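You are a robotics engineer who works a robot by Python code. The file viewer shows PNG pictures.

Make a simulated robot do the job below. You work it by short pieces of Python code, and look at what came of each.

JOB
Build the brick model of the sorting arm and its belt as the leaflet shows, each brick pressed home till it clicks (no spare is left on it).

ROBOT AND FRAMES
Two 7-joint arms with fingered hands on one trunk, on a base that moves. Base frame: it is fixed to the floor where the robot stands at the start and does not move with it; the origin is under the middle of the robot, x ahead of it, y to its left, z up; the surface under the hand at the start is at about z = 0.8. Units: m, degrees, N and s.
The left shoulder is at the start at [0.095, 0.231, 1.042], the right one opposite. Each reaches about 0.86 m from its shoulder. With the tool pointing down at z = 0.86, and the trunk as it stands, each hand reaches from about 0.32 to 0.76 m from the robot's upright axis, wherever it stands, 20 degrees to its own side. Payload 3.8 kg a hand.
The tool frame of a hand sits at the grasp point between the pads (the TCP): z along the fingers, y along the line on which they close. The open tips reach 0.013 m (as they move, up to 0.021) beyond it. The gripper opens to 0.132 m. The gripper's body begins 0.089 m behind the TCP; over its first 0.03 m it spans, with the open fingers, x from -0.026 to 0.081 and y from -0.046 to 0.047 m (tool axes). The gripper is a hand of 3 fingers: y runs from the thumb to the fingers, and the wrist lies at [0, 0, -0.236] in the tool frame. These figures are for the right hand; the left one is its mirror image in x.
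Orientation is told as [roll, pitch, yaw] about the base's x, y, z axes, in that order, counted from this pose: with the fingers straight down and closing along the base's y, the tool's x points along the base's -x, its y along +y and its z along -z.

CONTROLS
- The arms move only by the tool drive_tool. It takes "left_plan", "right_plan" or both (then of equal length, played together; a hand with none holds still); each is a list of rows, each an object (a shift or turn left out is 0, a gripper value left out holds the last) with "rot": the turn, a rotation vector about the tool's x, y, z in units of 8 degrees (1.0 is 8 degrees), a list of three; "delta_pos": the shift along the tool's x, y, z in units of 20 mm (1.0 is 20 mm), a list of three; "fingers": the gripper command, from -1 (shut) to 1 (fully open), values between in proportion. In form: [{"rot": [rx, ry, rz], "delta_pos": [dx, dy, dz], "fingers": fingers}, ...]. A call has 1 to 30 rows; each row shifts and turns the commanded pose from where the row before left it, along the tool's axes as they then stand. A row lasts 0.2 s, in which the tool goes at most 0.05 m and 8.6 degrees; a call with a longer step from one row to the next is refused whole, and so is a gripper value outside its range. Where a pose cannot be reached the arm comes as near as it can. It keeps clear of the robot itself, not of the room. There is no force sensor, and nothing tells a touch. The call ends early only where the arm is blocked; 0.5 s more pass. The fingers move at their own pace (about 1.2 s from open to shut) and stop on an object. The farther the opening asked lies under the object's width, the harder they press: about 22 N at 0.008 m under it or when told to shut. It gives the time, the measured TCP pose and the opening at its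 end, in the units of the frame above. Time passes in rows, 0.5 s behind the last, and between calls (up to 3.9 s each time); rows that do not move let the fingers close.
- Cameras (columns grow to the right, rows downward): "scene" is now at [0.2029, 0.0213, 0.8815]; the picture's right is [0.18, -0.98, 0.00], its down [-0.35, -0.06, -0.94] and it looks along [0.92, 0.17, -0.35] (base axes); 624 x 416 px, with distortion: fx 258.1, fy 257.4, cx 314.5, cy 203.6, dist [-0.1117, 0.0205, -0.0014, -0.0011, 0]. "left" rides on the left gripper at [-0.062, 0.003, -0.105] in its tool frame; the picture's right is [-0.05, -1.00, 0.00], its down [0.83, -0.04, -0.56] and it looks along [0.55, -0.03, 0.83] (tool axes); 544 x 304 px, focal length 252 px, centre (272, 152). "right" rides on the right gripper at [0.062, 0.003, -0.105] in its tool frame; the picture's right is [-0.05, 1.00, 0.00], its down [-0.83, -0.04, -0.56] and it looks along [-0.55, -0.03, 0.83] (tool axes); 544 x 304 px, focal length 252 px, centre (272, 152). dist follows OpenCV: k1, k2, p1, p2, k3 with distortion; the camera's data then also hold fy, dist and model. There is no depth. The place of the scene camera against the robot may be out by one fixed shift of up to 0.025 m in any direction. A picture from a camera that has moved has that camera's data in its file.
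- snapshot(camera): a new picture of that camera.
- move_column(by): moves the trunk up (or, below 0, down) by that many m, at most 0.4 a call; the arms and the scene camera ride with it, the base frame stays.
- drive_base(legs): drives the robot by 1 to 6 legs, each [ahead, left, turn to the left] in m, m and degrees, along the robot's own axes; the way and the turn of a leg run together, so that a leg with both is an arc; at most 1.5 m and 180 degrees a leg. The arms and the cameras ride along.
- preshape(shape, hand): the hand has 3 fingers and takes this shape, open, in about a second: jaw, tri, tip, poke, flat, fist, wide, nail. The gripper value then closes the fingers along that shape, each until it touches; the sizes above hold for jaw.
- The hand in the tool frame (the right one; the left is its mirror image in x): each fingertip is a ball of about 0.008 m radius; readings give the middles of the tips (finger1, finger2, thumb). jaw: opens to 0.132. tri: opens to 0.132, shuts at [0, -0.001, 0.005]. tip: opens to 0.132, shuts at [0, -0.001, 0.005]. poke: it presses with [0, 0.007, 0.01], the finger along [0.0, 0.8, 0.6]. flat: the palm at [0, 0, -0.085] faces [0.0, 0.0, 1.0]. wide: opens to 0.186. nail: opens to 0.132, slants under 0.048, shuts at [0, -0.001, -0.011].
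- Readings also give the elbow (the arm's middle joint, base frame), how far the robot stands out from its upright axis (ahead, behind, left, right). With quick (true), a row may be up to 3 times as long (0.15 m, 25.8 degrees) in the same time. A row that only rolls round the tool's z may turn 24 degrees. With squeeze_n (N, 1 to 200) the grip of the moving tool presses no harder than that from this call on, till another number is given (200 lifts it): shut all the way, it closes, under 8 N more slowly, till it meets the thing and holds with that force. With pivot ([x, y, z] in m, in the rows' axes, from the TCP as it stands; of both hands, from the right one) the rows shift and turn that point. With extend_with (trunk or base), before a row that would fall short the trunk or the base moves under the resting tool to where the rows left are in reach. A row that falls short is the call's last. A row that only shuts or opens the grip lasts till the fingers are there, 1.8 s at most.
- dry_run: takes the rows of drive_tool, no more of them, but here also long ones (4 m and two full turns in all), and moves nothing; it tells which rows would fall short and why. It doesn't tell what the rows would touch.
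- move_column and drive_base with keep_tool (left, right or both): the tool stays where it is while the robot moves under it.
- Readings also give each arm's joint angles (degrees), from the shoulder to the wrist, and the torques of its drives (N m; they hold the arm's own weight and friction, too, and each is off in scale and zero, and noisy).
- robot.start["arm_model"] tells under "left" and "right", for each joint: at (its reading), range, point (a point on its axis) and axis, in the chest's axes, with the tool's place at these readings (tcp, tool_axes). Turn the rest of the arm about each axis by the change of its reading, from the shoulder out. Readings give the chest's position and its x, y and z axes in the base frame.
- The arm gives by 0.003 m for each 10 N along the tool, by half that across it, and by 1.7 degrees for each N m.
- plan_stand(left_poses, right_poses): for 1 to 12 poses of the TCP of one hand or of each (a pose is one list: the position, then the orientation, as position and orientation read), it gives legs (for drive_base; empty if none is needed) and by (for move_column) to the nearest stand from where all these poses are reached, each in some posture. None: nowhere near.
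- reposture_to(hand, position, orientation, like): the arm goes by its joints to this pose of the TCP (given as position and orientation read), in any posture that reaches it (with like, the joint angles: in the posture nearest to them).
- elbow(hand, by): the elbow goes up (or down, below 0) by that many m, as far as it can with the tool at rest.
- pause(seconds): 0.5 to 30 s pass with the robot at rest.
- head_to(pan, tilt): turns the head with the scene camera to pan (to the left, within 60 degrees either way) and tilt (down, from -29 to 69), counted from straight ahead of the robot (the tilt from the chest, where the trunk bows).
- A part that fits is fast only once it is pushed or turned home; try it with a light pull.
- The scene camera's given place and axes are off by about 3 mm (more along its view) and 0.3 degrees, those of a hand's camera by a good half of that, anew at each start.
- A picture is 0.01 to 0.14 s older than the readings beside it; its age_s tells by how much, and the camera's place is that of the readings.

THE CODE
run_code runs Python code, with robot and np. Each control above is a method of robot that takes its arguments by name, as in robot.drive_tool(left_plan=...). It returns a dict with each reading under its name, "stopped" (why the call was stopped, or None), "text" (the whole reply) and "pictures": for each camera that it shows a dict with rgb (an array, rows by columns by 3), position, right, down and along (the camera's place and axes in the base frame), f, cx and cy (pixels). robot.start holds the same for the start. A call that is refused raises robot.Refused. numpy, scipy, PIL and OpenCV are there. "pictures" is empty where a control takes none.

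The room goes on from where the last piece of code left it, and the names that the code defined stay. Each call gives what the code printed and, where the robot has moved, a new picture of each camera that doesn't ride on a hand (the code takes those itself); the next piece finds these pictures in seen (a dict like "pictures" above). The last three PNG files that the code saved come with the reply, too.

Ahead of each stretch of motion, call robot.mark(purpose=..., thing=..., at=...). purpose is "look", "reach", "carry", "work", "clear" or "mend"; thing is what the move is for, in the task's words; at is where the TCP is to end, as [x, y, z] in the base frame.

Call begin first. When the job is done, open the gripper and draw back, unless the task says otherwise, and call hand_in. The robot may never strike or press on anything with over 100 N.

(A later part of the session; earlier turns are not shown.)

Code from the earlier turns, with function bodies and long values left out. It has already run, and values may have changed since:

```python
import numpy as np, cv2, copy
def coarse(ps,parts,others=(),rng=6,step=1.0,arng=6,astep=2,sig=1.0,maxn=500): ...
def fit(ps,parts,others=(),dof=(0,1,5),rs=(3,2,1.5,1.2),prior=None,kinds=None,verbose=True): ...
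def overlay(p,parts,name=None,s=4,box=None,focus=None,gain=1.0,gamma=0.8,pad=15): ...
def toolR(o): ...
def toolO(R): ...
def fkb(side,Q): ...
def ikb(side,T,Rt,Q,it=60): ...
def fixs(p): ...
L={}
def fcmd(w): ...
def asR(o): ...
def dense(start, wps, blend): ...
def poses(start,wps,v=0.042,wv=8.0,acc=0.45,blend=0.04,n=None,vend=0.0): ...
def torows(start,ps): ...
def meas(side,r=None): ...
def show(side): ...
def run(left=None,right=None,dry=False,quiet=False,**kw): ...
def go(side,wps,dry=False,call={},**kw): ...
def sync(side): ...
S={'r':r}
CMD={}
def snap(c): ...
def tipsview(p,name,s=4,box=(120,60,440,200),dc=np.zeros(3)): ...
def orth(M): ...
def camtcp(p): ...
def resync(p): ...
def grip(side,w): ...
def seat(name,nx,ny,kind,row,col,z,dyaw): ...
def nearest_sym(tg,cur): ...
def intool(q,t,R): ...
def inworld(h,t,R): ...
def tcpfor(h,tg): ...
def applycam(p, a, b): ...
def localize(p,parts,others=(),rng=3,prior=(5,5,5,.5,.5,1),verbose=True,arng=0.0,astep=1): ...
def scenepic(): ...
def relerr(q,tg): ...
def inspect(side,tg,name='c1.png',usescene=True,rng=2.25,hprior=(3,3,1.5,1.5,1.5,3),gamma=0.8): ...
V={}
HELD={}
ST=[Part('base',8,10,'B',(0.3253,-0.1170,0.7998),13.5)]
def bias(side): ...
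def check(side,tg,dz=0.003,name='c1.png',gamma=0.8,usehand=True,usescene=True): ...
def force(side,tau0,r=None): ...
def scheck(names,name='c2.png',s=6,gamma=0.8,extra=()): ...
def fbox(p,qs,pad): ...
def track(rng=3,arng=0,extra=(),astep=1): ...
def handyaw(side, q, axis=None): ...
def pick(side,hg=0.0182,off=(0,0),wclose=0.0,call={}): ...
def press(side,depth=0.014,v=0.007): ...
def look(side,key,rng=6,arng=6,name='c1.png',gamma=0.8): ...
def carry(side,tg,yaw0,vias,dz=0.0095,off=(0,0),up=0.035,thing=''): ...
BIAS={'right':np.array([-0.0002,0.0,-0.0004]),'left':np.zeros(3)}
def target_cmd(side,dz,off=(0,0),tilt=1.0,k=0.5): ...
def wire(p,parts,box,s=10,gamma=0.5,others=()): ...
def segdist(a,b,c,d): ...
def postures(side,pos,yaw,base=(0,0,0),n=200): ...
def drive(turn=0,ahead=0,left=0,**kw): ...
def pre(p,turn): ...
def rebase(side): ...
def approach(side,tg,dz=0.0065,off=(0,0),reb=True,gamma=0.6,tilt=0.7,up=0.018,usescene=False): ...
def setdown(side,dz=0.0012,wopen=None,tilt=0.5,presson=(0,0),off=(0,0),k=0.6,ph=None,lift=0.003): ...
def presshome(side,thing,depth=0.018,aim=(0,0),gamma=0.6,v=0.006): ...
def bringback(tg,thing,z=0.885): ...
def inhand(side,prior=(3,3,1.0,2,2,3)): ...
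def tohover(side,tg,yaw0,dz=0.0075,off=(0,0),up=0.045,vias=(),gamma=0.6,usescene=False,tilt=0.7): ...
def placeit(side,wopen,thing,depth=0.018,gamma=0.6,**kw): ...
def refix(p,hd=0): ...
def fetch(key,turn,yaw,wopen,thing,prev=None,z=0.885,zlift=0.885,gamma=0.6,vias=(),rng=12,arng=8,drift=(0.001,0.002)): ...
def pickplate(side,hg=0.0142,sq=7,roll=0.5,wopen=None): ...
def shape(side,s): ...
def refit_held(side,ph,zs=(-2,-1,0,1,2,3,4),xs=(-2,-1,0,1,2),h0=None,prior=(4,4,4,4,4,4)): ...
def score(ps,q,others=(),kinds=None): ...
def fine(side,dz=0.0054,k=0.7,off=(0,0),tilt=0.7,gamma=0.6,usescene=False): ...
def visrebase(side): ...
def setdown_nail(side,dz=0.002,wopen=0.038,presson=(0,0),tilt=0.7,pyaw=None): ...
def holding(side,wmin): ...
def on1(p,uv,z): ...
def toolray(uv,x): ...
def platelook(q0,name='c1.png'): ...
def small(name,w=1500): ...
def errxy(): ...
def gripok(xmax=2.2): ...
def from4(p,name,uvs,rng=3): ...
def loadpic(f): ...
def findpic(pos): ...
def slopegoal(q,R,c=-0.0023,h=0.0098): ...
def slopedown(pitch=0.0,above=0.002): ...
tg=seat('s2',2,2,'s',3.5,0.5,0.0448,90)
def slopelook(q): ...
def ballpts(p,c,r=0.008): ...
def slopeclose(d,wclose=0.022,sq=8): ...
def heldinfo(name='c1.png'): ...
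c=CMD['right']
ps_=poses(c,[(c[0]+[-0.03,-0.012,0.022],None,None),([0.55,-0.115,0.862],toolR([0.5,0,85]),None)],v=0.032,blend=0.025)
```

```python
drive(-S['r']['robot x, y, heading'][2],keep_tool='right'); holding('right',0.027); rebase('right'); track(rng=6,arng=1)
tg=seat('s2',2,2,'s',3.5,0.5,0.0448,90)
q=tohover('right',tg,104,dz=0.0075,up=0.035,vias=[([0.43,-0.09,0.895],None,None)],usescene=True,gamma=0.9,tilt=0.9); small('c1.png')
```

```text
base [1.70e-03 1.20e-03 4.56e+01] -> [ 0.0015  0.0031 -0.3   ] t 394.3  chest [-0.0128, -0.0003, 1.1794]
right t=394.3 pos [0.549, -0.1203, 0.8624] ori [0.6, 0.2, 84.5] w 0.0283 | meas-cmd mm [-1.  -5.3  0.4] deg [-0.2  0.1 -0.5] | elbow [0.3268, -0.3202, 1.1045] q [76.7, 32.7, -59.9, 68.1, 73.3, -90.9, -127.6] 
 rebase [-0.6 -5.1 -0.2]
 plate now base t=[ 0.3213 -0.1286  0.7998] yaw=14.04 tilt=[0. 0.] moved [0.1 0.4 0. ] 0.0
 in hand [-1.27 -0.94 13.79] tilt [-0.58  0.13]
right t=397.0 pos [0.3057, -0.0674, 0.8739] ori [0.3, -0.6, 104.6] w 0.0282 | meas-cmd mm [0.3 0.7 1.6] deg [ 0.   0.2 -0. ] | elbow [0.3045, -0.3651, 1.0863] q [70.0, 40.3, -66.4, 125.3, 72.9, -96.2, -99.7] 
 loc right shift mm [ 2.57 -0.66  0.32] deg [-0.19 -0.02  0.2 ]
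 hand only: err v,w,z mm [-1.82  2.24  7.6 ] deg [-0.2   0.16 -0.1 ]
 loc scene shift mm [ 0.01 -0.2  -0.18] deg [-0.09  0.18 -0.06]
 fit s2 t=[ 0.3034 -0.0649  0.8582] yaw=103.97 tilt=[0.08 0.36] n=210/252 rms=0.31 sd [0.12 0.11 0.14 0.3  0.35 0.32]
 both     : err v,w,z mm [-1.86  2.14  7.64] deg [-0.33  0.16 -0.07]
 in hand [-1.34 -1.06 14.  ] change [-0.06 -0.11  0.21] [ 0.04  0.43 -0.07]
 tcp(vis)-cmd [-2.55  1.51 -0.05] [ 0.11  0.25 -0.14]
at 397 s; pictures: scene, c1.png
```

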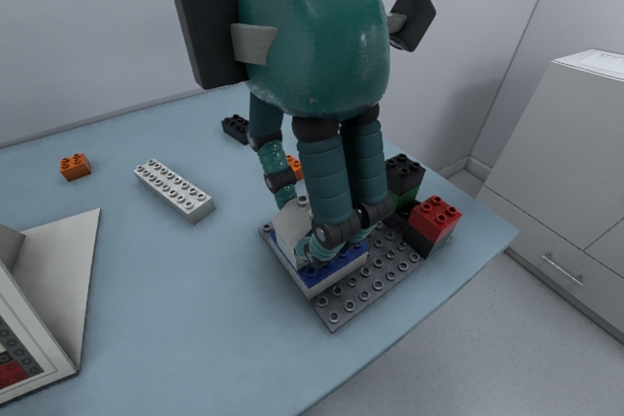

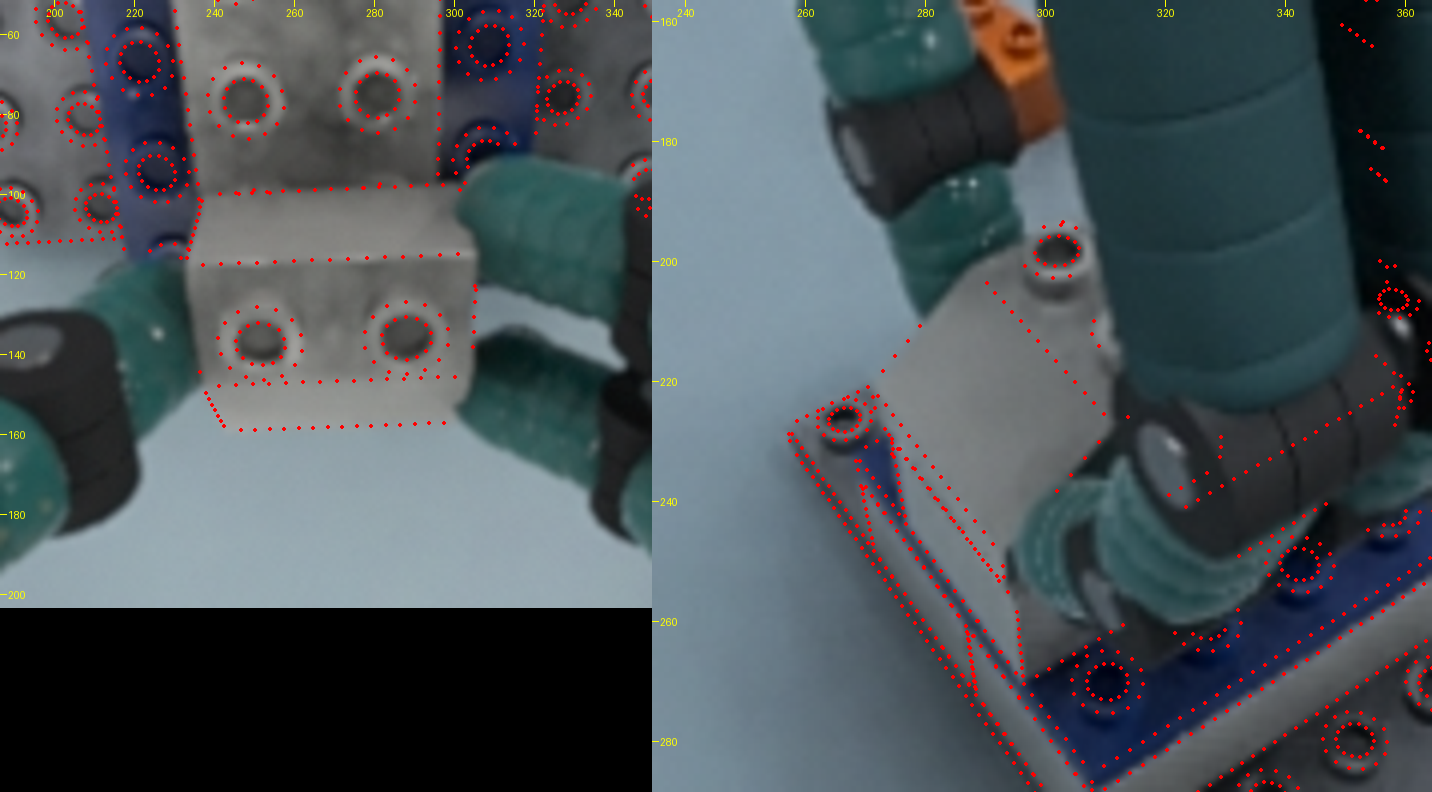

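```python
def setdown2(side,pyaw,dz=0.0018,wopen=0.042,tilt=0.7,presson=(0,0),k=0.6,lift=0.004):
    t,R=target_cmd(side,dz,tilt=tilt,k=k); c=CMD[side]; tg=V['tg']; t1=t.copy(); t1[2]=t[2]-dz+0.0052
    ps_=[(t1,R,c[2])]+poses((t1,R,c[2]),[(t,R,None)],v=0.002)+[(t,R,wopen)]
    Rv=toolR([0,0,pyaw]); B=ST[0].R
    top=tg.t+B@np.array([presson[0],presson[1],0])+Rv@np.array([0,-0.002,0])+[-0.0006,0,tg.h+0.003+0.0042+0.013+lift]-BIAS[side]
    mid=np.r_[t[:2],top[2]+0.003]
    ps_+=poses(ps_[-1],[(mid,toolR([0,0,toolO(R)[2]]),wopen)],v=0.02)
    ps_+=poses(ps_[-1],[(top,Rv,0.0)],v=0.02,acc=0.8); ps_+=[(top,Rv,0.0)]
    return ps_
q=fine('right',dz=0.0056,k=0.9,usescene=True,gamma=0.9)
if errxy()<0.9:
    visrebase('right'); ps_=setdown2('right',ST[0].yaw,presson=(0,-0.003)); run(right=ps_[:6]); run(right=ps_[6:],squeeze_n=200)
    q=check('right',V['tg'],gamma=0.9); print(S['r']['right_fingertips'])
small('c1.png')
```

```text
right t=397.7 pos [0.3083, -0.0702, 0.8709] ori [0.3, -0.5, 104.5] w 0.0282 | meas-cmd mm [ 0.8 -0.6  0.6] deg [-0.3  0.2 -0.2] | elbow [0.3052, -0.3695, 1.0819] q [69.8, 40.7, -66.5, 125.1, 72.7, -95.9, -100.1] 
 loc right shift mm [ 1.75 -0.21  0.44] deg [-0.26  0.01  0.16]
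 hand only: err v,w,z mm [-0.63 -0.1   5.75] deg [-0.32  0.03 -0.14]
 loc scene shift mm [-0.01 -0.13 -0.14] deg [-0.04  0.16 -0.05]
 fit s2 t=[ 0.3051 -0.0669  0.8565] yaw=103.99 tilt=[-0.03  0.49] n=222/253 rms=0.29 sd [0.12 0.1  0.12 0.29 0.34 0.32]
 both     : err v,w,z mm [-0.69 -0.24  5.85] deg [-0.48  0.09 -0.05]
 in hand [-1.37 -1.05 14.2 ] change [-0.04  0.01  0.2 ] [ 0.05  0.2  -0.09]
 tcp(vis)-cmd [-2.91  0.97  0.37] [-0.1   0.29 -0.28]
right t=399.9 pos [0.3083, -0.0695, 0.8665] ori [0.0, -0.8, 104.6] w 0.041 | meas-cmd mm [ 2.9 -1.2 -0.5] deg [-0.3 -0.  -0.2] | elbow [0.3011, -0.3718, 1.0802] q [69.3, 40.8, -66.7, 125.0, 71.9, -95.2, -100.6] 
right t=404.0 pos [0.3106, -0.0729, 0.8934] ori [0.1, 0.2, 14.0] w 0.0 | meas-cmd mm [ 4.  -1.6 -1. ] deg [ 0.   0.2 -0. ] | elbow [0.3082, -0.3707, 1.0898] q [70.8, 40.9, -63.2, 126.2, 75.2, -99.1, -9.3] 
 CHECK s2 z0 4.0 err mm [0.13 0.02 3.66] deg [ 0.37 -0.16 -0.09] | tcp above seat [ 1.1 -5.9 41.9] tcp(vis)-cmd [ 1.7 -0.7 -1.9]
[[0.012, 0.0021, 0.0041], [-0.0121, 0.0023, 0.003], [0.0006, -0.0014, 0.0026]]
at 404 s; pictures: scene, c1.png
```

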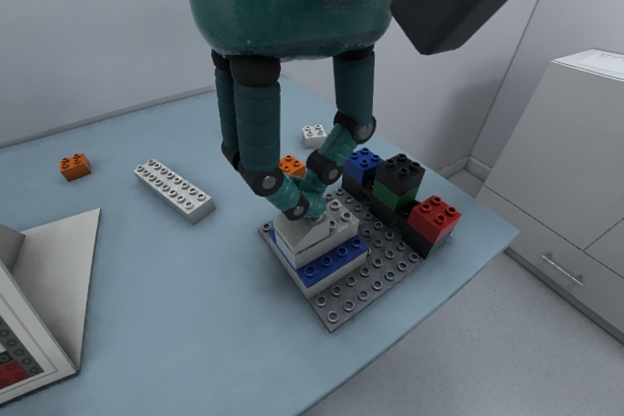

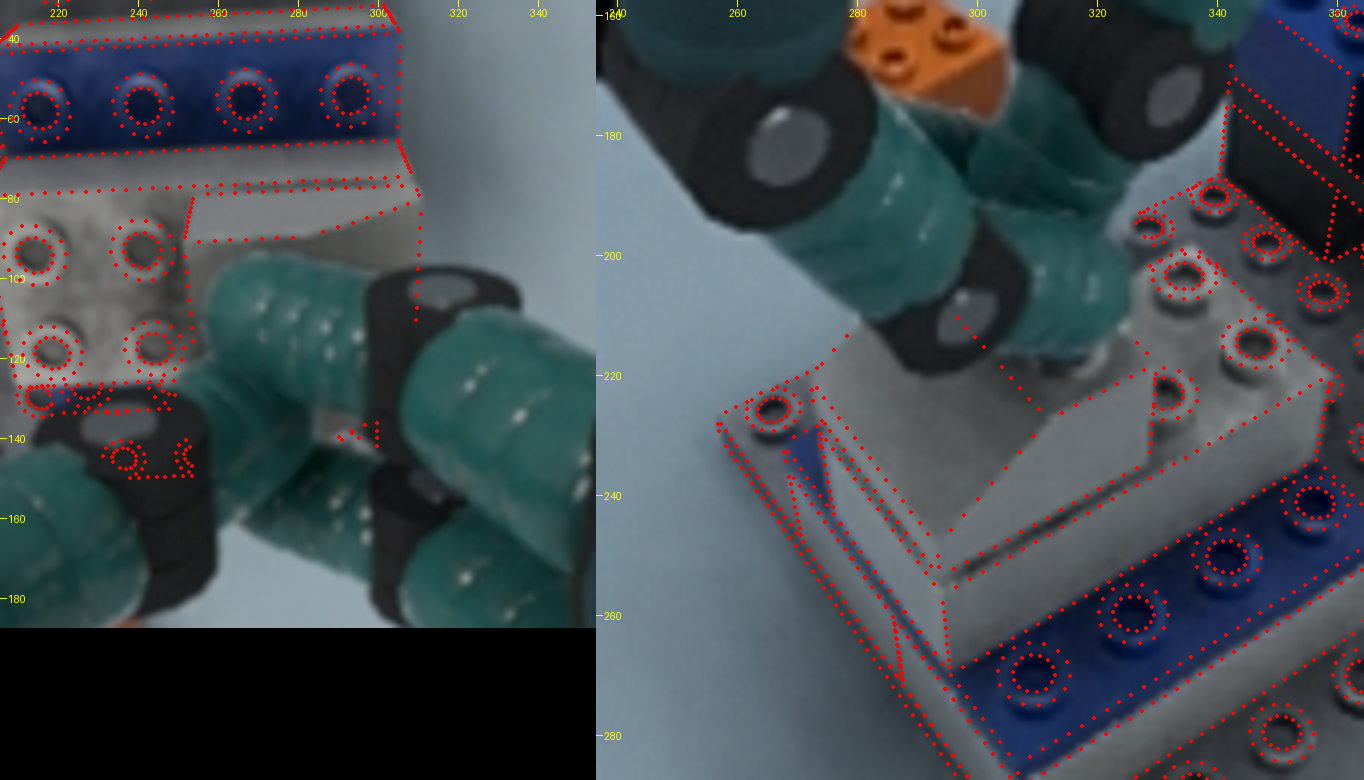

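```python
def pressslope(thing,sgn=1,ballx=-0.0024,ramp=0.004,depth=0.018):
    c=CMD['right']; tg=V['tg']; B=ST[0].R; ex=tg.R[:,0]; tips=np.array(S['r']['right_fingertips']); yb=tips[:2,1].mean()
    want=tg.t+ex*ballx-c[1]@np.array([0,yb,0])+[-0.0004,0,0]; d=(want-V['t'])*np.array([1,1,0]); print(' recentre',np.round(d*1e3,1))
    zoff=CMD['right'][0][2]-V['t'][2]; p=c[0]+d; zc=tg.t[2]+0.0375+zoff; z=tg.t[2]+depth+zoff*0.5
    robot.mark(purpose="work", thing=thing, at=[float(p[0]),float(p[1]),float(tg.t[2]+0.031)])
    t0=np.array(S['r']['right_joint torques']); e=p+ex*ramp
    go('right',[(p-[0,0,0.0015],None,None),([p[0],p[1],zc],None,None),([e[0],e[1],z],None,None)],v=0.005,blend=0.001)
    print(' force',force('right',t0),S['r']['right_fingertips']); return check('right',tg,gamma=0.9)
q=pressslope('white slope brick'); small('c1.png')
```

```text
recentre [-1.8  1.  -0. ]
right t=405.9 pos [0.3084, -0.0695, 0.8866] ori [-0.3, -0.2, 14.3] w 0.0 | meas-cmd mm [ 4.6 -3.1 17.1] deg [-0.2 -0.3  0.3] | elbow [0.3048, -0.3677, 1.0862] q [70.3, 39.8, -64.3, 125.5, 73.7, -98.9, -9.3] 
 force [-1.7 -8.2 42.7] [[0.0124, -0.0005, 0.0018], [-0.0114, 0.0008, 0.002], [-0.0001, -0.0009, 0.0012]]
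 CHECK s2 z0 0.5 err mm [0.3  0.21 0.57] deg [ 0.1  -0.62  0.16] | tcp above seat [ 0.1 -2.5 34.4] tcp(vis)-cmd [ 2.6 -2.4 15.4]
at 406 s; pictures: scene, c1.png
```

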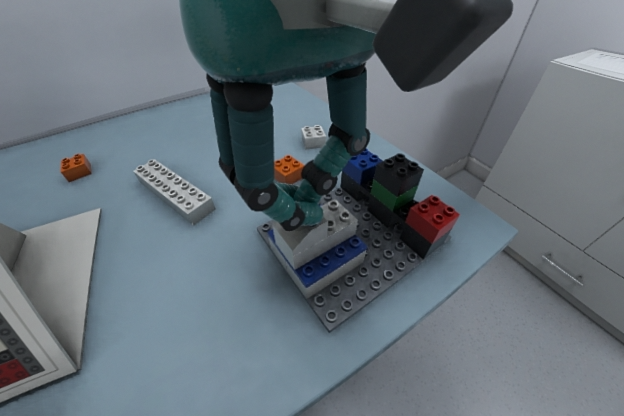

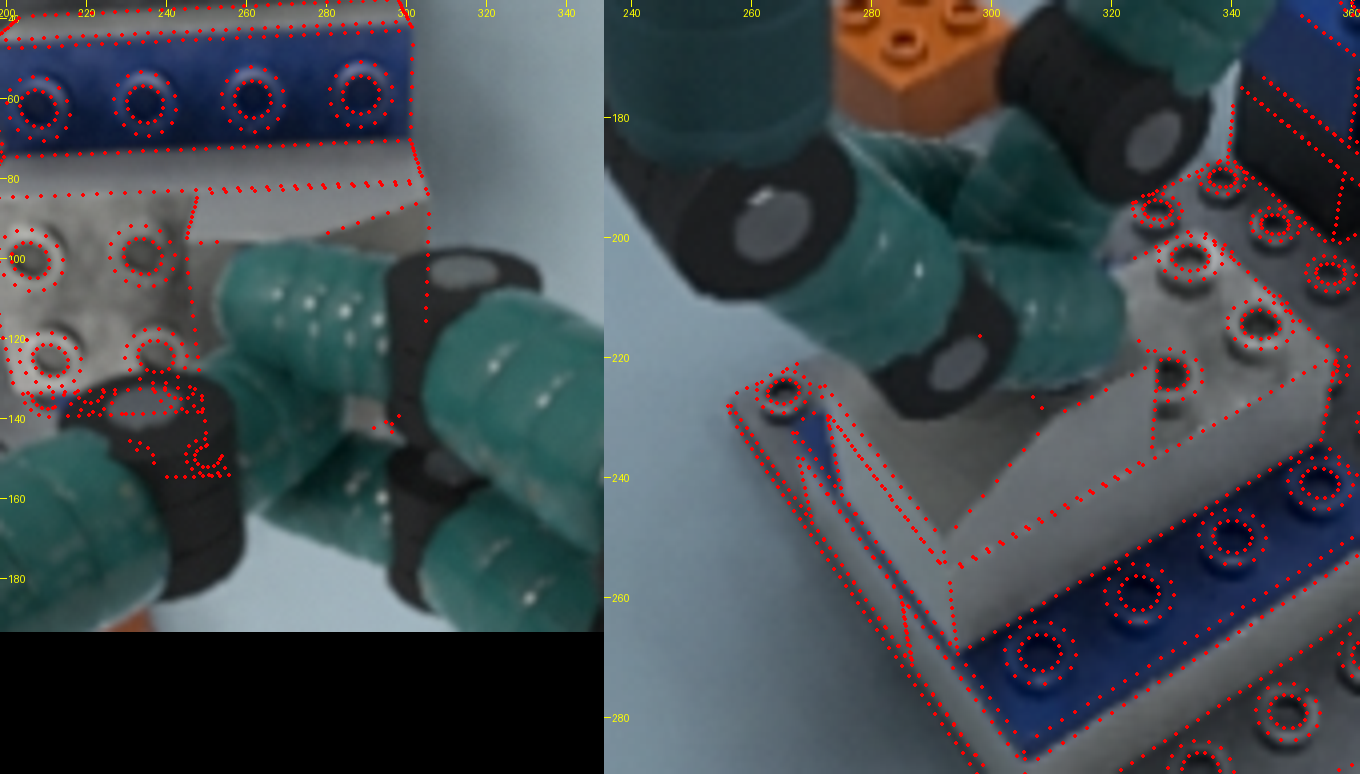

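```python
ST.append(V['tg'])
L['o1'].t[0]+=0.002
q=fetch('o1',S['r']['robot x, y, heading'][2],-68,0.05,'orange 2x2 brick',None,z=0.885,zlift=0.915,drift=(0.002,-0.002),vias=[([0.39,-0.085,0.915],None,None)])
scheck(['s2'],gamma=0.9,s=8); small('c2.png')
```

```text
right t=409.3 pos [0.4417, -0.0957, 0.883] ori [-0.1, -0.3, -68.2] w 0.0494 | meas-cmd mm [ 3.7 -0.5 -2. ] deg [-0.3 -0.  -0.2] | elbow [0.307, -0.3619, 1.0864] q [69.8, 38.5, -56.4, 99.5, 72.0, -98.8, 46.9] 
 plate now base t=[ 0.3217 -0.1281  0.7998] yaw=13.79 tilt=[0. 0.] moved [0.4 0.5 0. ] -0.25
 fit o1 t=[ 0.44   -0.0911  0.7998] yaw=21.95 tilt=[0. 0.] n=227/236 rms=0.20 sd [0.05 0.05 0.24]
 tcp(cam)-cmd [ 4.4 -0.7 -2. ] free z 0.8005 part in tool [ 3.1  3.4 85.2]
 loc scene shift mm [ 0.08 -0.11 -0.16] deg [-0.07  0.01 -0.02]
 SEAT s2 dz 0.05 mm | with tilt dz -0.03 [-0.15  0.26]
at 409 s; pictures: scene, c1.png, c2.png
```

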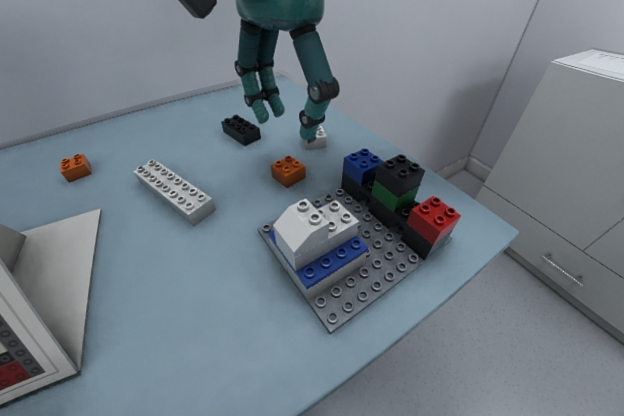

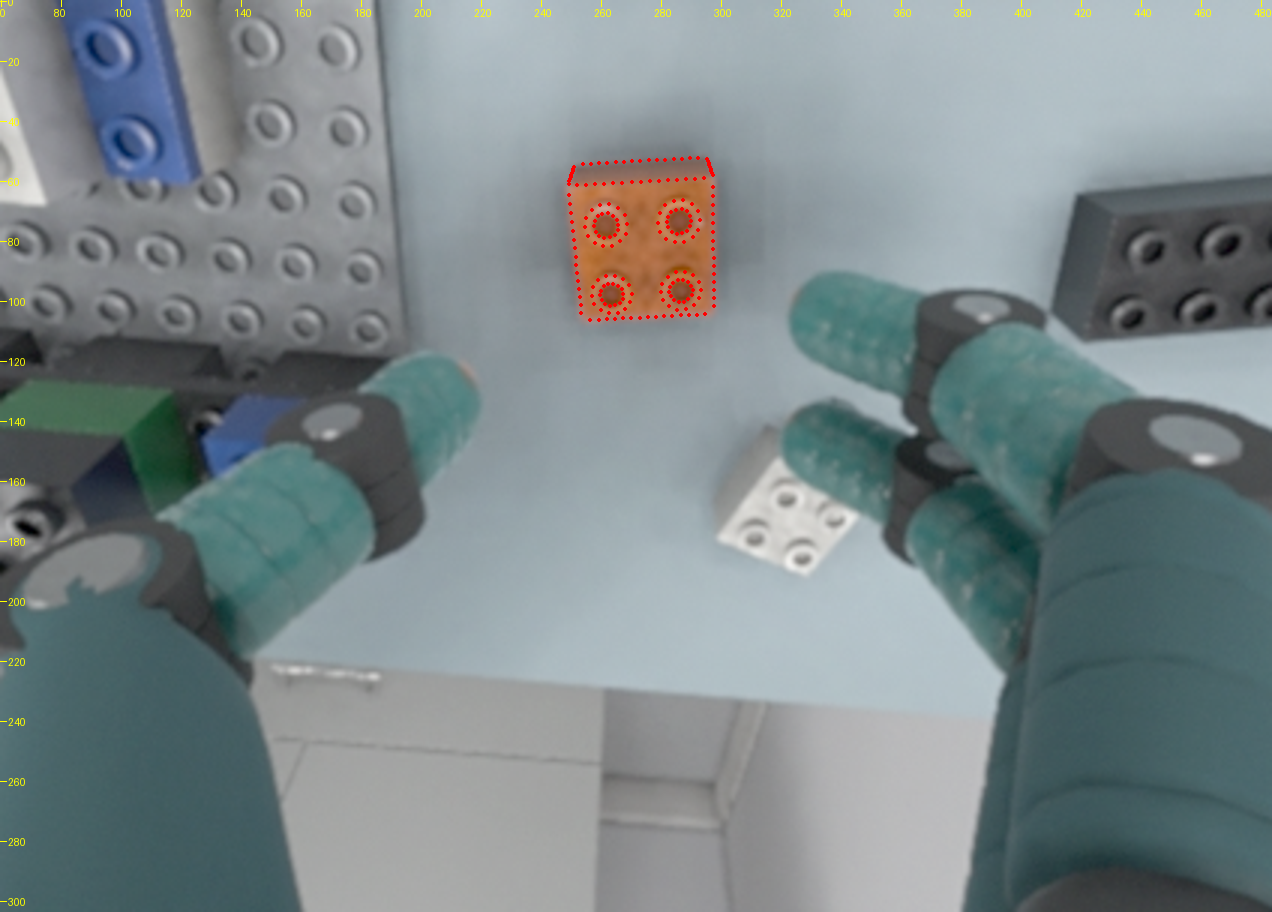

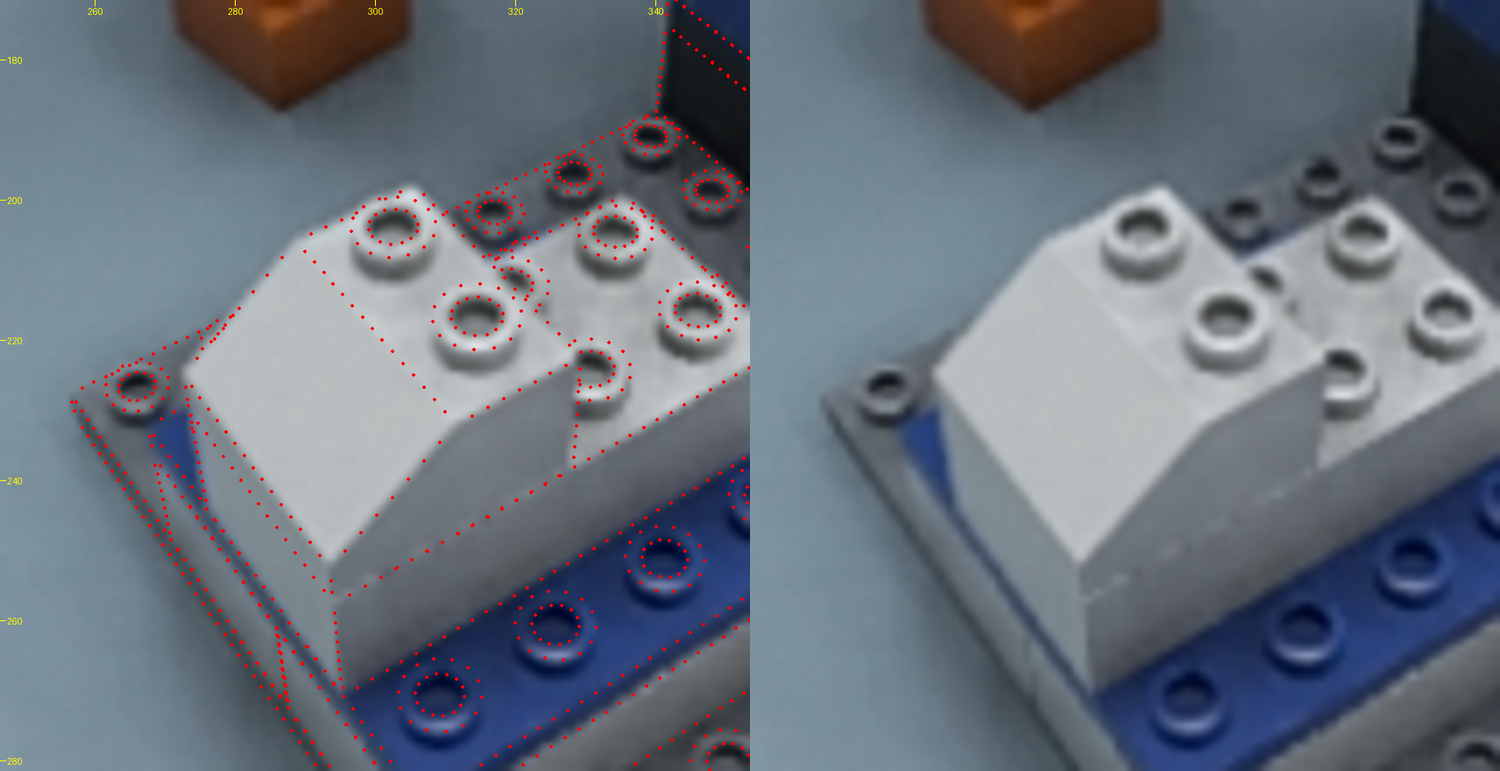

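```python
rebase('right'); q=look('right','o1',rng=6,arng=4); from4(V['ph'],'w22',((311,178.5),(321.5,165.5),(337,172),(326.5,185)))
g=pick('right',hg=0.0192,off=(-0.0014,0),wclose=0.022); overlay(V['gph'],[g],'c3.png',3,box=[120,0,420,260],gamma=0.7); gripok()
tg=seat('o1',2,2,'b',3.5,2.5,0.0448,0); robot.mark(purpose="carry", thing="orange 2x2 brick", at=[float(x) for x in tg.t+[0,0,0.02]])
c=CMD['right'][0]
q=tohover('right',tg,-76,dz=0.0075,up=0.05,off=(0.0015,-0.003),vias=[([c[0],c[1],0.90],None,None)],usescene=True,gamma=0.7); small('c1.png')
```

```text
rebase [ 4.1 -0.6 -2. ]
 fit o1 t=[ 0.4419 -0.0909  0.7998] yaw=22.04 tilt=[0. 0.] n=227/236 rms=0.20 sd [0.05 0.05 0.24]
 tcp(cam)-cmd [ 0.3 -0.1  0. ] free z 0.7991 part in tool [ 4.6  1.6 83.2]
 fit w22 t=[ 0.5073 -0.1512  0.7998] yaw=81.48 tilt=[0. 0.] n=191/213 rms=0.21 sd [0.07 0.09 0.38]
right t=411.6 pos [0.4412, -0.0926, 0.8199] ori [-0.1, -0.3, -67.7] w 0.0298 | meas-cmd mm [-1.2 -0.4  0.9] deg [-0.3 -0.   0.2] | elbow [0.2962, -0.3526, 1.0569] q [65.2, 36.0, -60.3, 95.5, 66.0, -92.9, 44.1] 
 tips [[0.0119, 0.0206, 0.0049], [-0.0126, 0.0219, 0.0041], [-0.0003, -0.021, 0.0032]]
 fit o1 t=[ 0.4412 -0.0922  0.7997] yaw=23.30 tilt=[ 0.57 -0.1 ] n=208/218 rms=0.31 sd [0.11 0.16 0.23 0.27 0.33 0.27]
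 held [ 1.36 -0.51 18.71] [-0.56  0.53]
 in hand [ 1.42 -0.64 18.7 ] tilt [-0.75  0.9 ]
right t=414.2 pos [0.3164, -0.1033, 0.8791] ori [0.5, -0.3, -76.7] w 0.0296 | meas-cmd mm [-0.7 -2.6  1.9] deg [0.2 0.2 0.3] | elbow [0.2934, -0.3962, 1.0899] q [68.0, 46.0, -63.9, 127.4, 73.1, -96.7, 77.6] 
 loc right shift mm [0.16 1.44 1.52] deg [0.17 0.09 0.06]
 hand only: err v,w,z mm [-0.62 -5.41  8.31] deg [-0.21  0.97  0.08]
 loc scene shift mm [-0.   -0.11 -0.05] deg [-0.07  0.04 -0.06]
 fit o1 t=[ 0.3146 -0.1023  0.8591] yaw=13.72 tilt=[1.13 0.5 ] n=377/401 rms=0.24 sd [0.11 0.1  0.1  0.24 0.3  0.22]
 both     : err v,w,z mm [-0.68 -5.27  8.54] deg [-0.22  1.22 -0.07]
 in hand [ 1.63 -1.03 18.13] change [ 0.21 -0.4  -0.57] [ 0.74 -0.42  0.28]
 tcp(vis)-cmd [-1.27 -2.82  0.07] [-0.09  0.19  0.23]
at 414 s; pictures: scene, c3.png, c1.png
```

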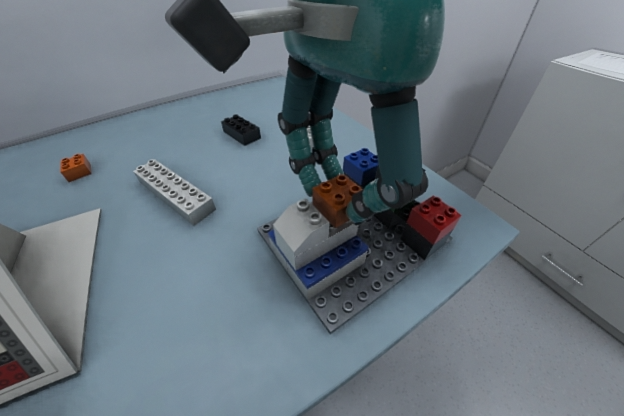

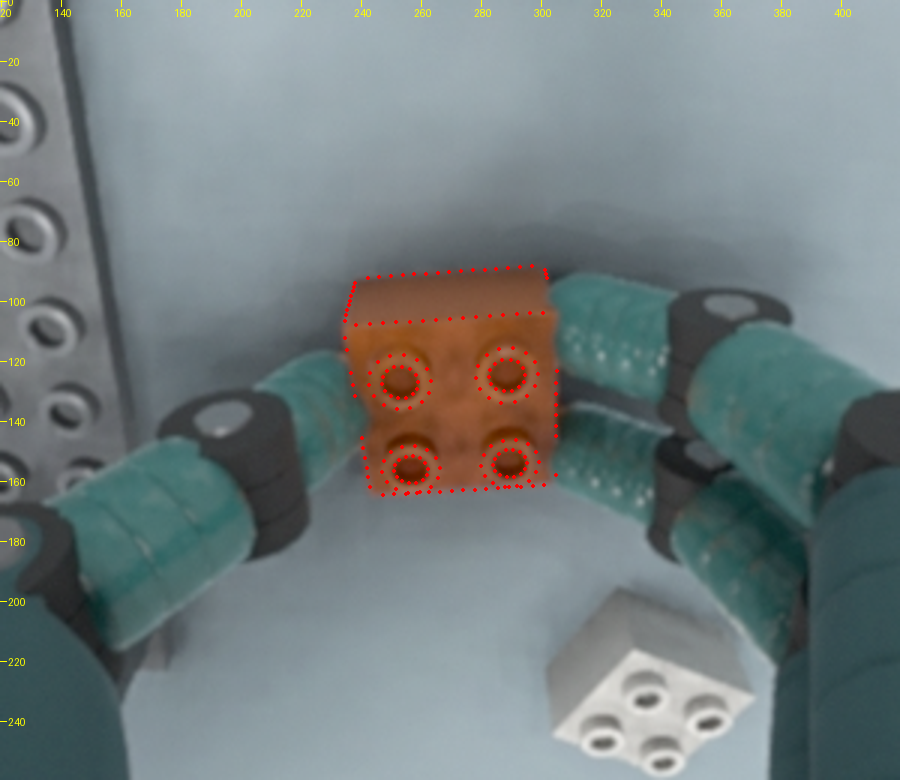

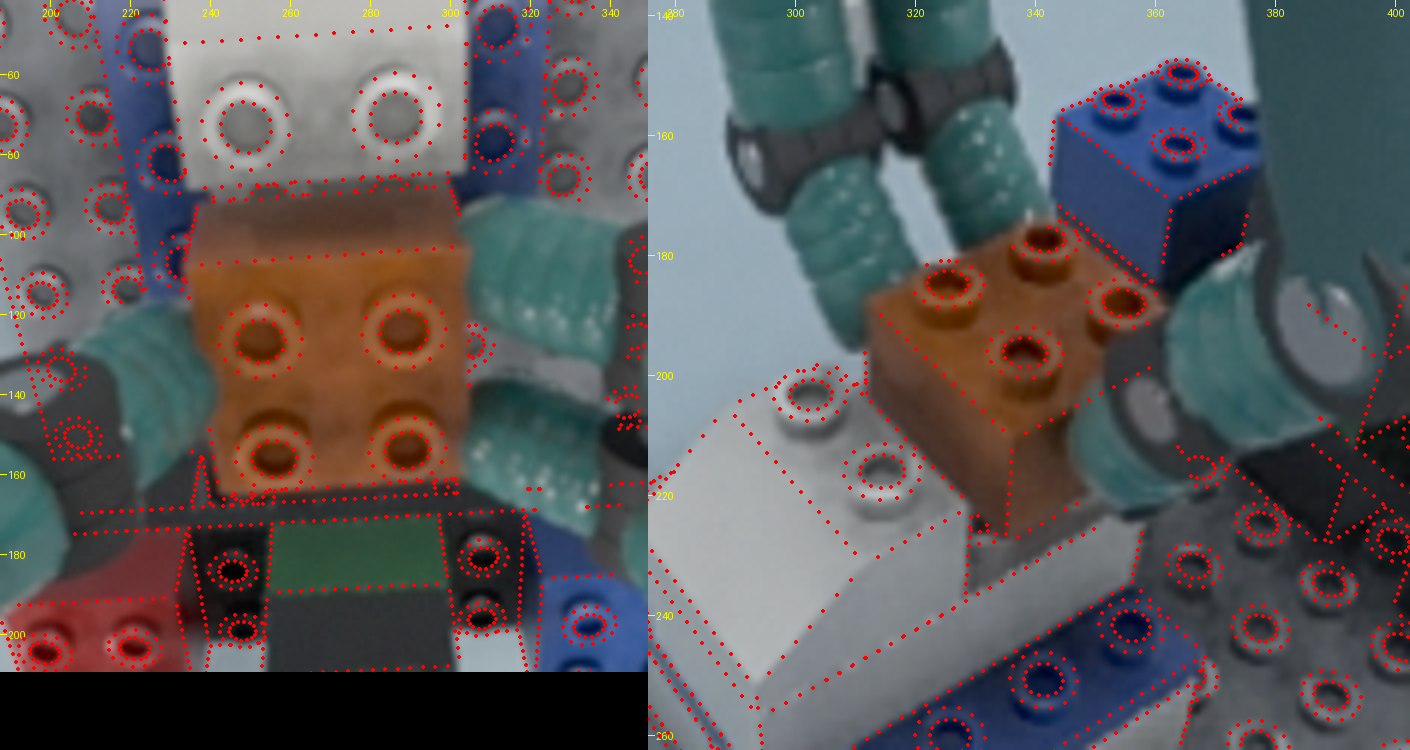

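```python
q=fine('right',dz=0.0058,k=0.7,off=(0,-0.0005),usescene=True,gamma=0.7); small('c1.png')
```

```text
right t=414.9 pos [0.3153, -0.0981, 0.8766] ori [1.4, -0.5, -76.8] w 0.0296 | meas-cmd mm [-0.8 -1.2  2. ] deg [-0.2  0.   0.1] | elbow [0.2911, -0.3958, 1.0875] q [67.9, 45.3, -64.4, 127.9, 71.7, -96.7, 78.6] 
 loc right shift mm [0.3  1.68 0.9 ] deg [0.1  0.07 0.05]
 hand only: err v,w,z mm [-0.67 -0.89  6.83] deg [-0.17  0.47 -0.25]
 loc scene shift mm [ 0.03 -0.09 -0.18] deg [-0.07  0.06 -0.05]
 fit o1 t=[ 0.3136 -0.0982  0.8573] yaw=13.51 tilt=[0.57 0.39] n=357/377 rms=0.26 sd [0.14 0.13 0.11 0.26 0.37 0.23]
 both     : err v,w,z mm [-0.74 -1.02  6.67] deg [-0.24  0.64 -0.28]
 in hand [ 1.62 -1.23 18.17] change [-0.01 -0.2   0.03] [0.47 0.06 0.22]
 tcp(vis)-cmd [-1.43 -2.53  0.85] [-0.29 -0.06  0.17]
at 415 s; pictures: scene, c1.png
```

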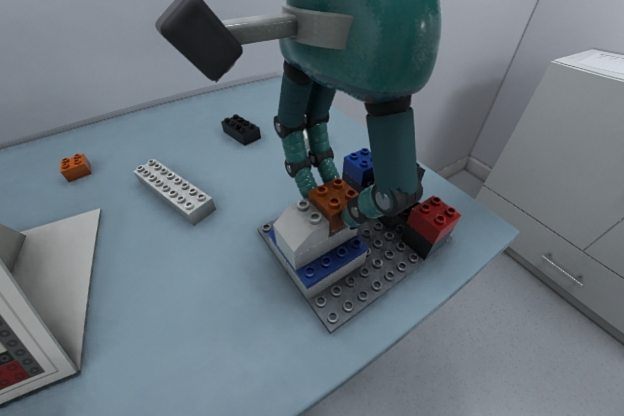

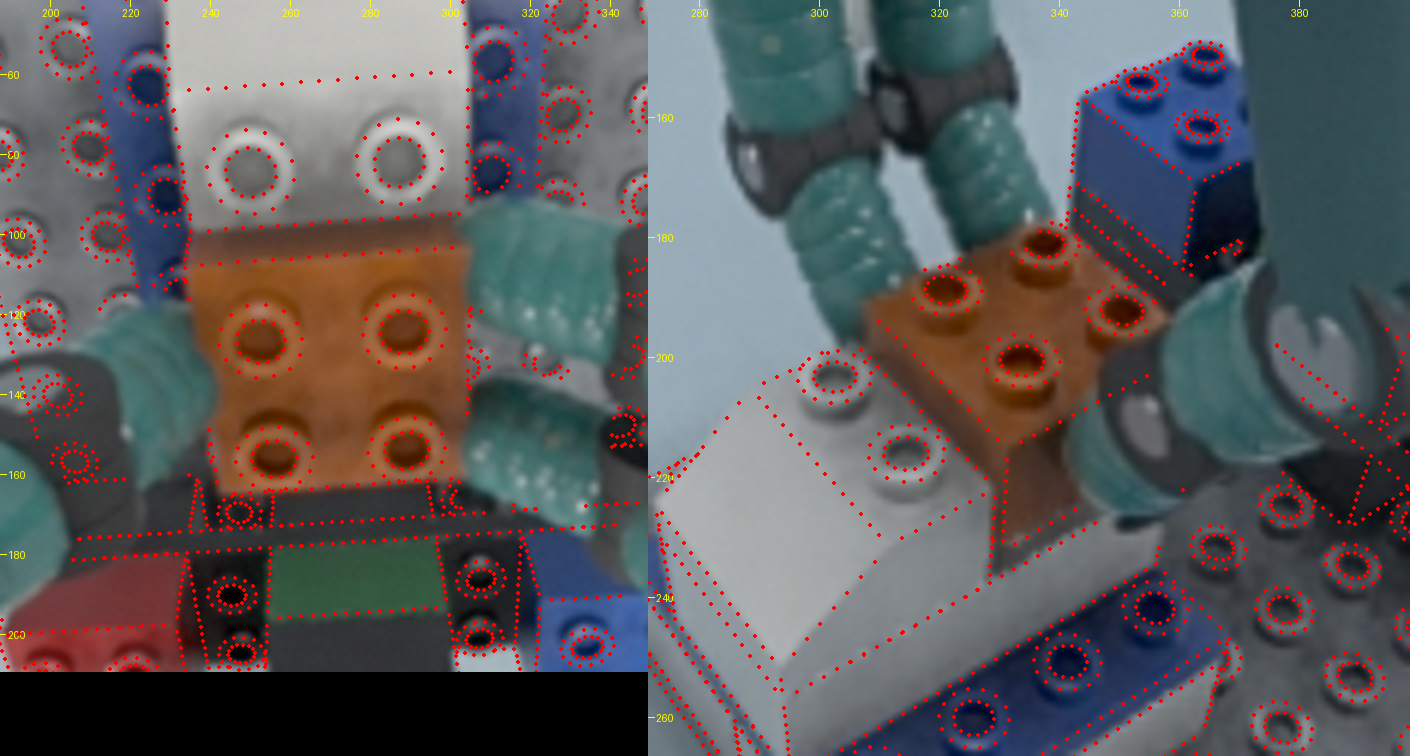

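```python
visrebase('right'); q=placeit('right',0.042,'orange 2x2 brick',depth=0.018,gamma=0.7,off=(0,-0.0001)); small('c1.png'); small('c3.png')
```

```text
right t=420.2 pos [0.3129, -0.0962, 0.8926] ori [-0.1, 0.0, -76.2] w 0.0001 | meas-cmd mm [ 1.2  1.3 -0.8] deg [-0.   0.1  0.5] | elbow [0.296, -0.396, 1.0982] q [69.4, 45.3, -62.5, 127.8, 75.8, -97.9, 78.4] 
 CHECK o1 z0 3.5 err mm [-0.04  0.42  3.72] deg [ 0.73 -0.5  -0.22] | tcp above seat [-2.2 -0.1 41.5] tcp(vis)-cmd [ 0.2 -0.2 -1.3]
 recentre [ 0.2  0.3 -0. ]
right t=422.1 pos [0.314, -0.0932, 0.8824] ori [0.7, 0.0, -76.2] w 0.0001 | meas-cmd mm [ 2.2  4.  13.8] deg [ 0.2 -0.7  0.5] | elbow [0.2924, -0.3913, 1.0903] q [68.4, 44.8, -63.5, 127.2, 73.3, -97.1, 77.9] 
 force [ 3.  -1.5 31.8] [[0.0131, -0.0011, 0.0026], [-0.0126, -0.0011, 0.0018], [0.0001, -0.0014, -0.0001]]
 CHECK o1 z0 0.0 err mm [0.14 0.28 0.25] deg [-0.5  -0.06 -0.29] | tcp above seat [ 1.2  1.6 31.1] tcp(vis)-cmd [ 3.   2.1 13.1]
 tip centre above part top: 9.7 (10.0-10.9 when home)
at 422 s; pictures: scene, c3.png, c1.png
```

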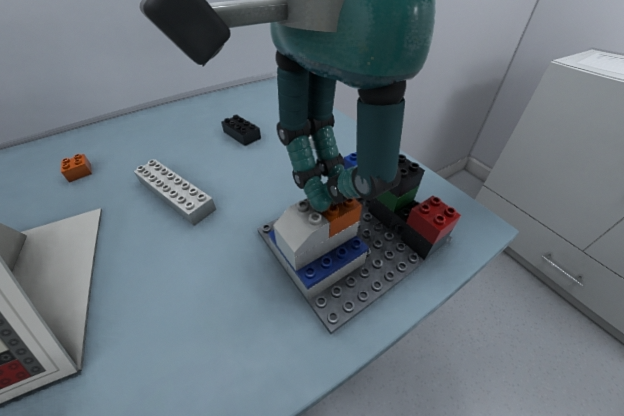

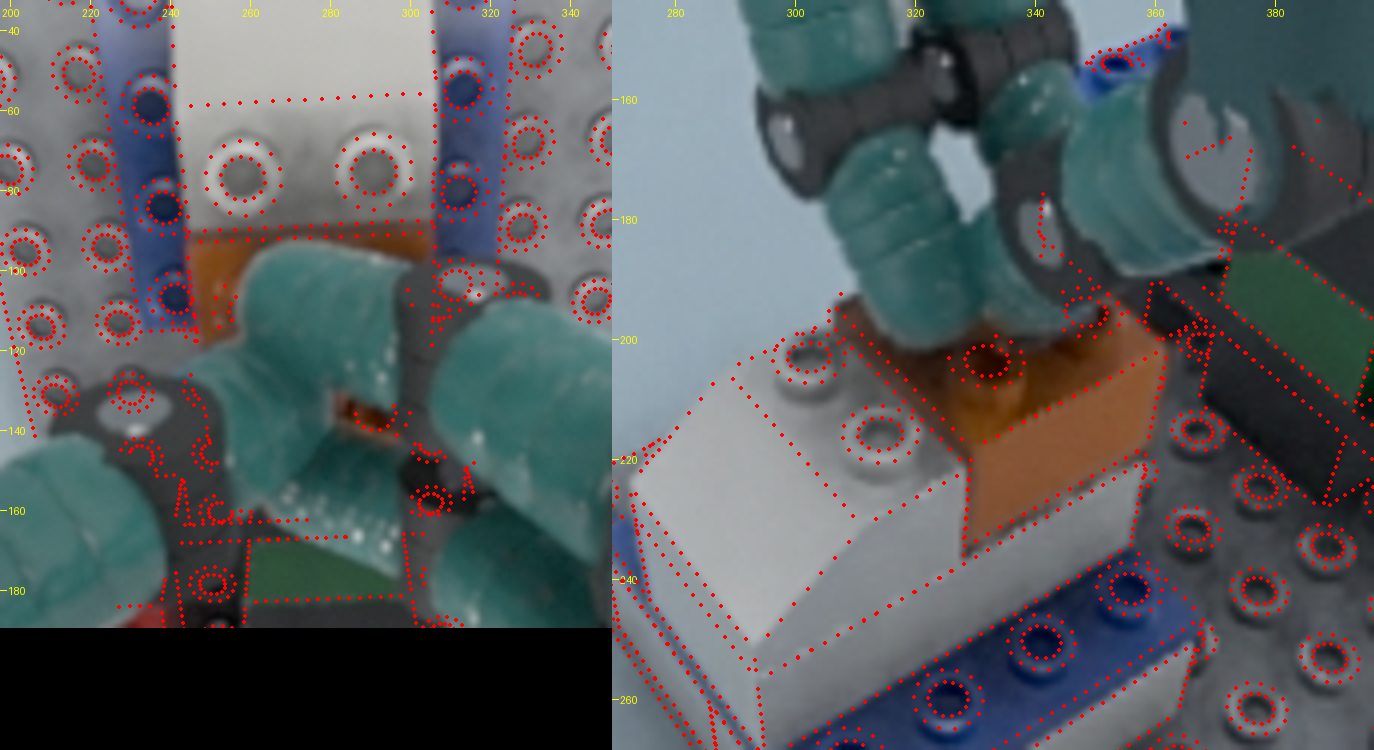

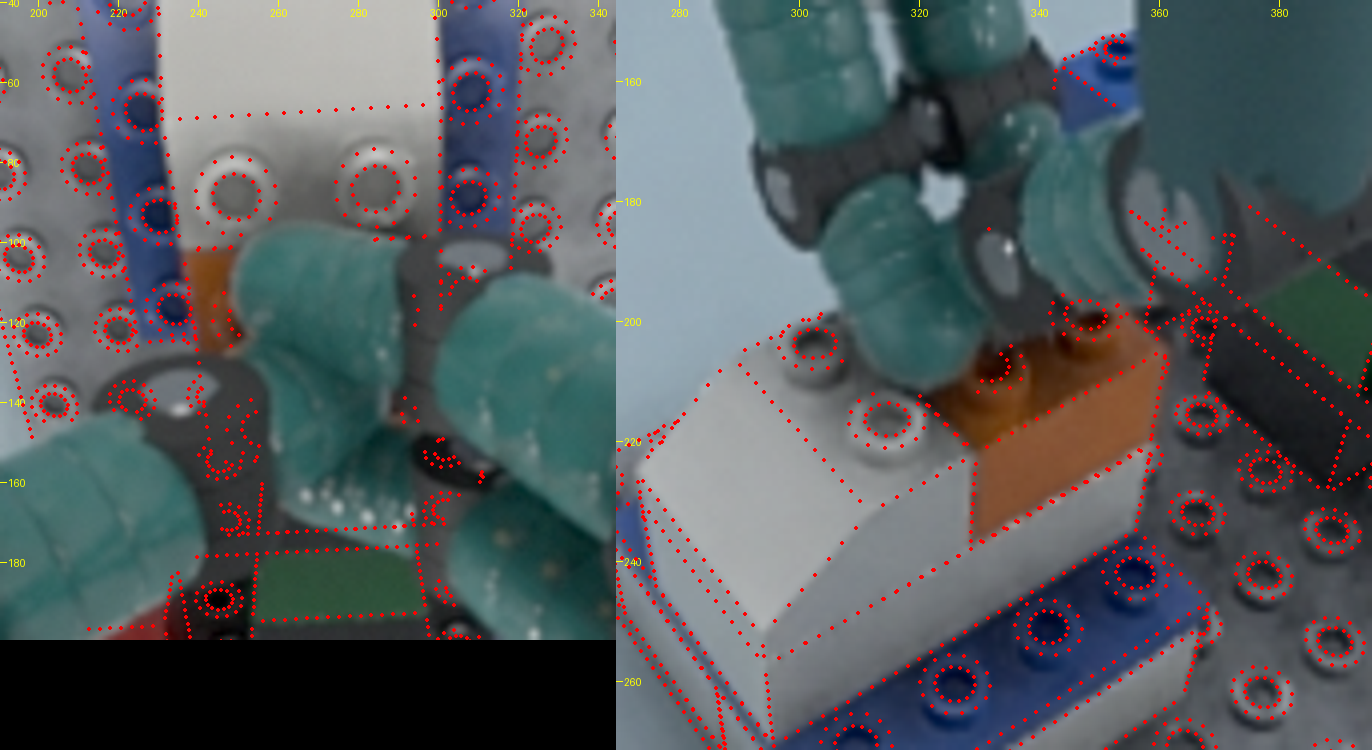

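```python
ST.append(V['tg'])
q=fetch('w22',S['r']['robot x, y, heading'][2],-98.5,0.05,'white 2x2 brick',None,z=0.885,zlift=0.915,drift=(0.002,0.003),vias=[([0.44,-0.13,0.915],None,None)],gamma=0.8)
scheck(['o1'],gamma=0.7,s=8); small('c2.png')
```

```text
right t=424.4 pos [0.5062, -0.1487, 0.8857] ori [-0.4, -0.2, -98.2] w 0.0497 | meas-cmd mm [-1.1  2.5  0.7] deg [-0.1  0.4  0.3] | elbow [0.3112, -0.3721, 1.111] q [73.9, 42.5, -58.6, 85.4, 76.0, -93.7, 62.1] 
 plate now base t=[ 0.3211 -0.128   0.7998] yaw=14.01 tilt=[0. 0.] moved [-0.6  0.1  0. ] 0.22
 fit w22 t=[ 0.5075 -0.1512  0.7998] yaw=81.73 tilt=[0. 0.] n=215/235 rms=0.18 sd [0.05 0.05 0.25]
 tcp(cam)-cmd [1.3 1.9 0.8] free z 0.7995 part in tool [-0.   0.2 85.2]
 loc scene shift mm [ 0.05 -0.15 -0.15] deg [-0.12  0.05 -0.05]
 SEAT o1 dz -0.05 mm | with tilt dz 0.16 [-0.65 -0.29]
at 424 s; pictures: scene, c1.png, c2.png
```

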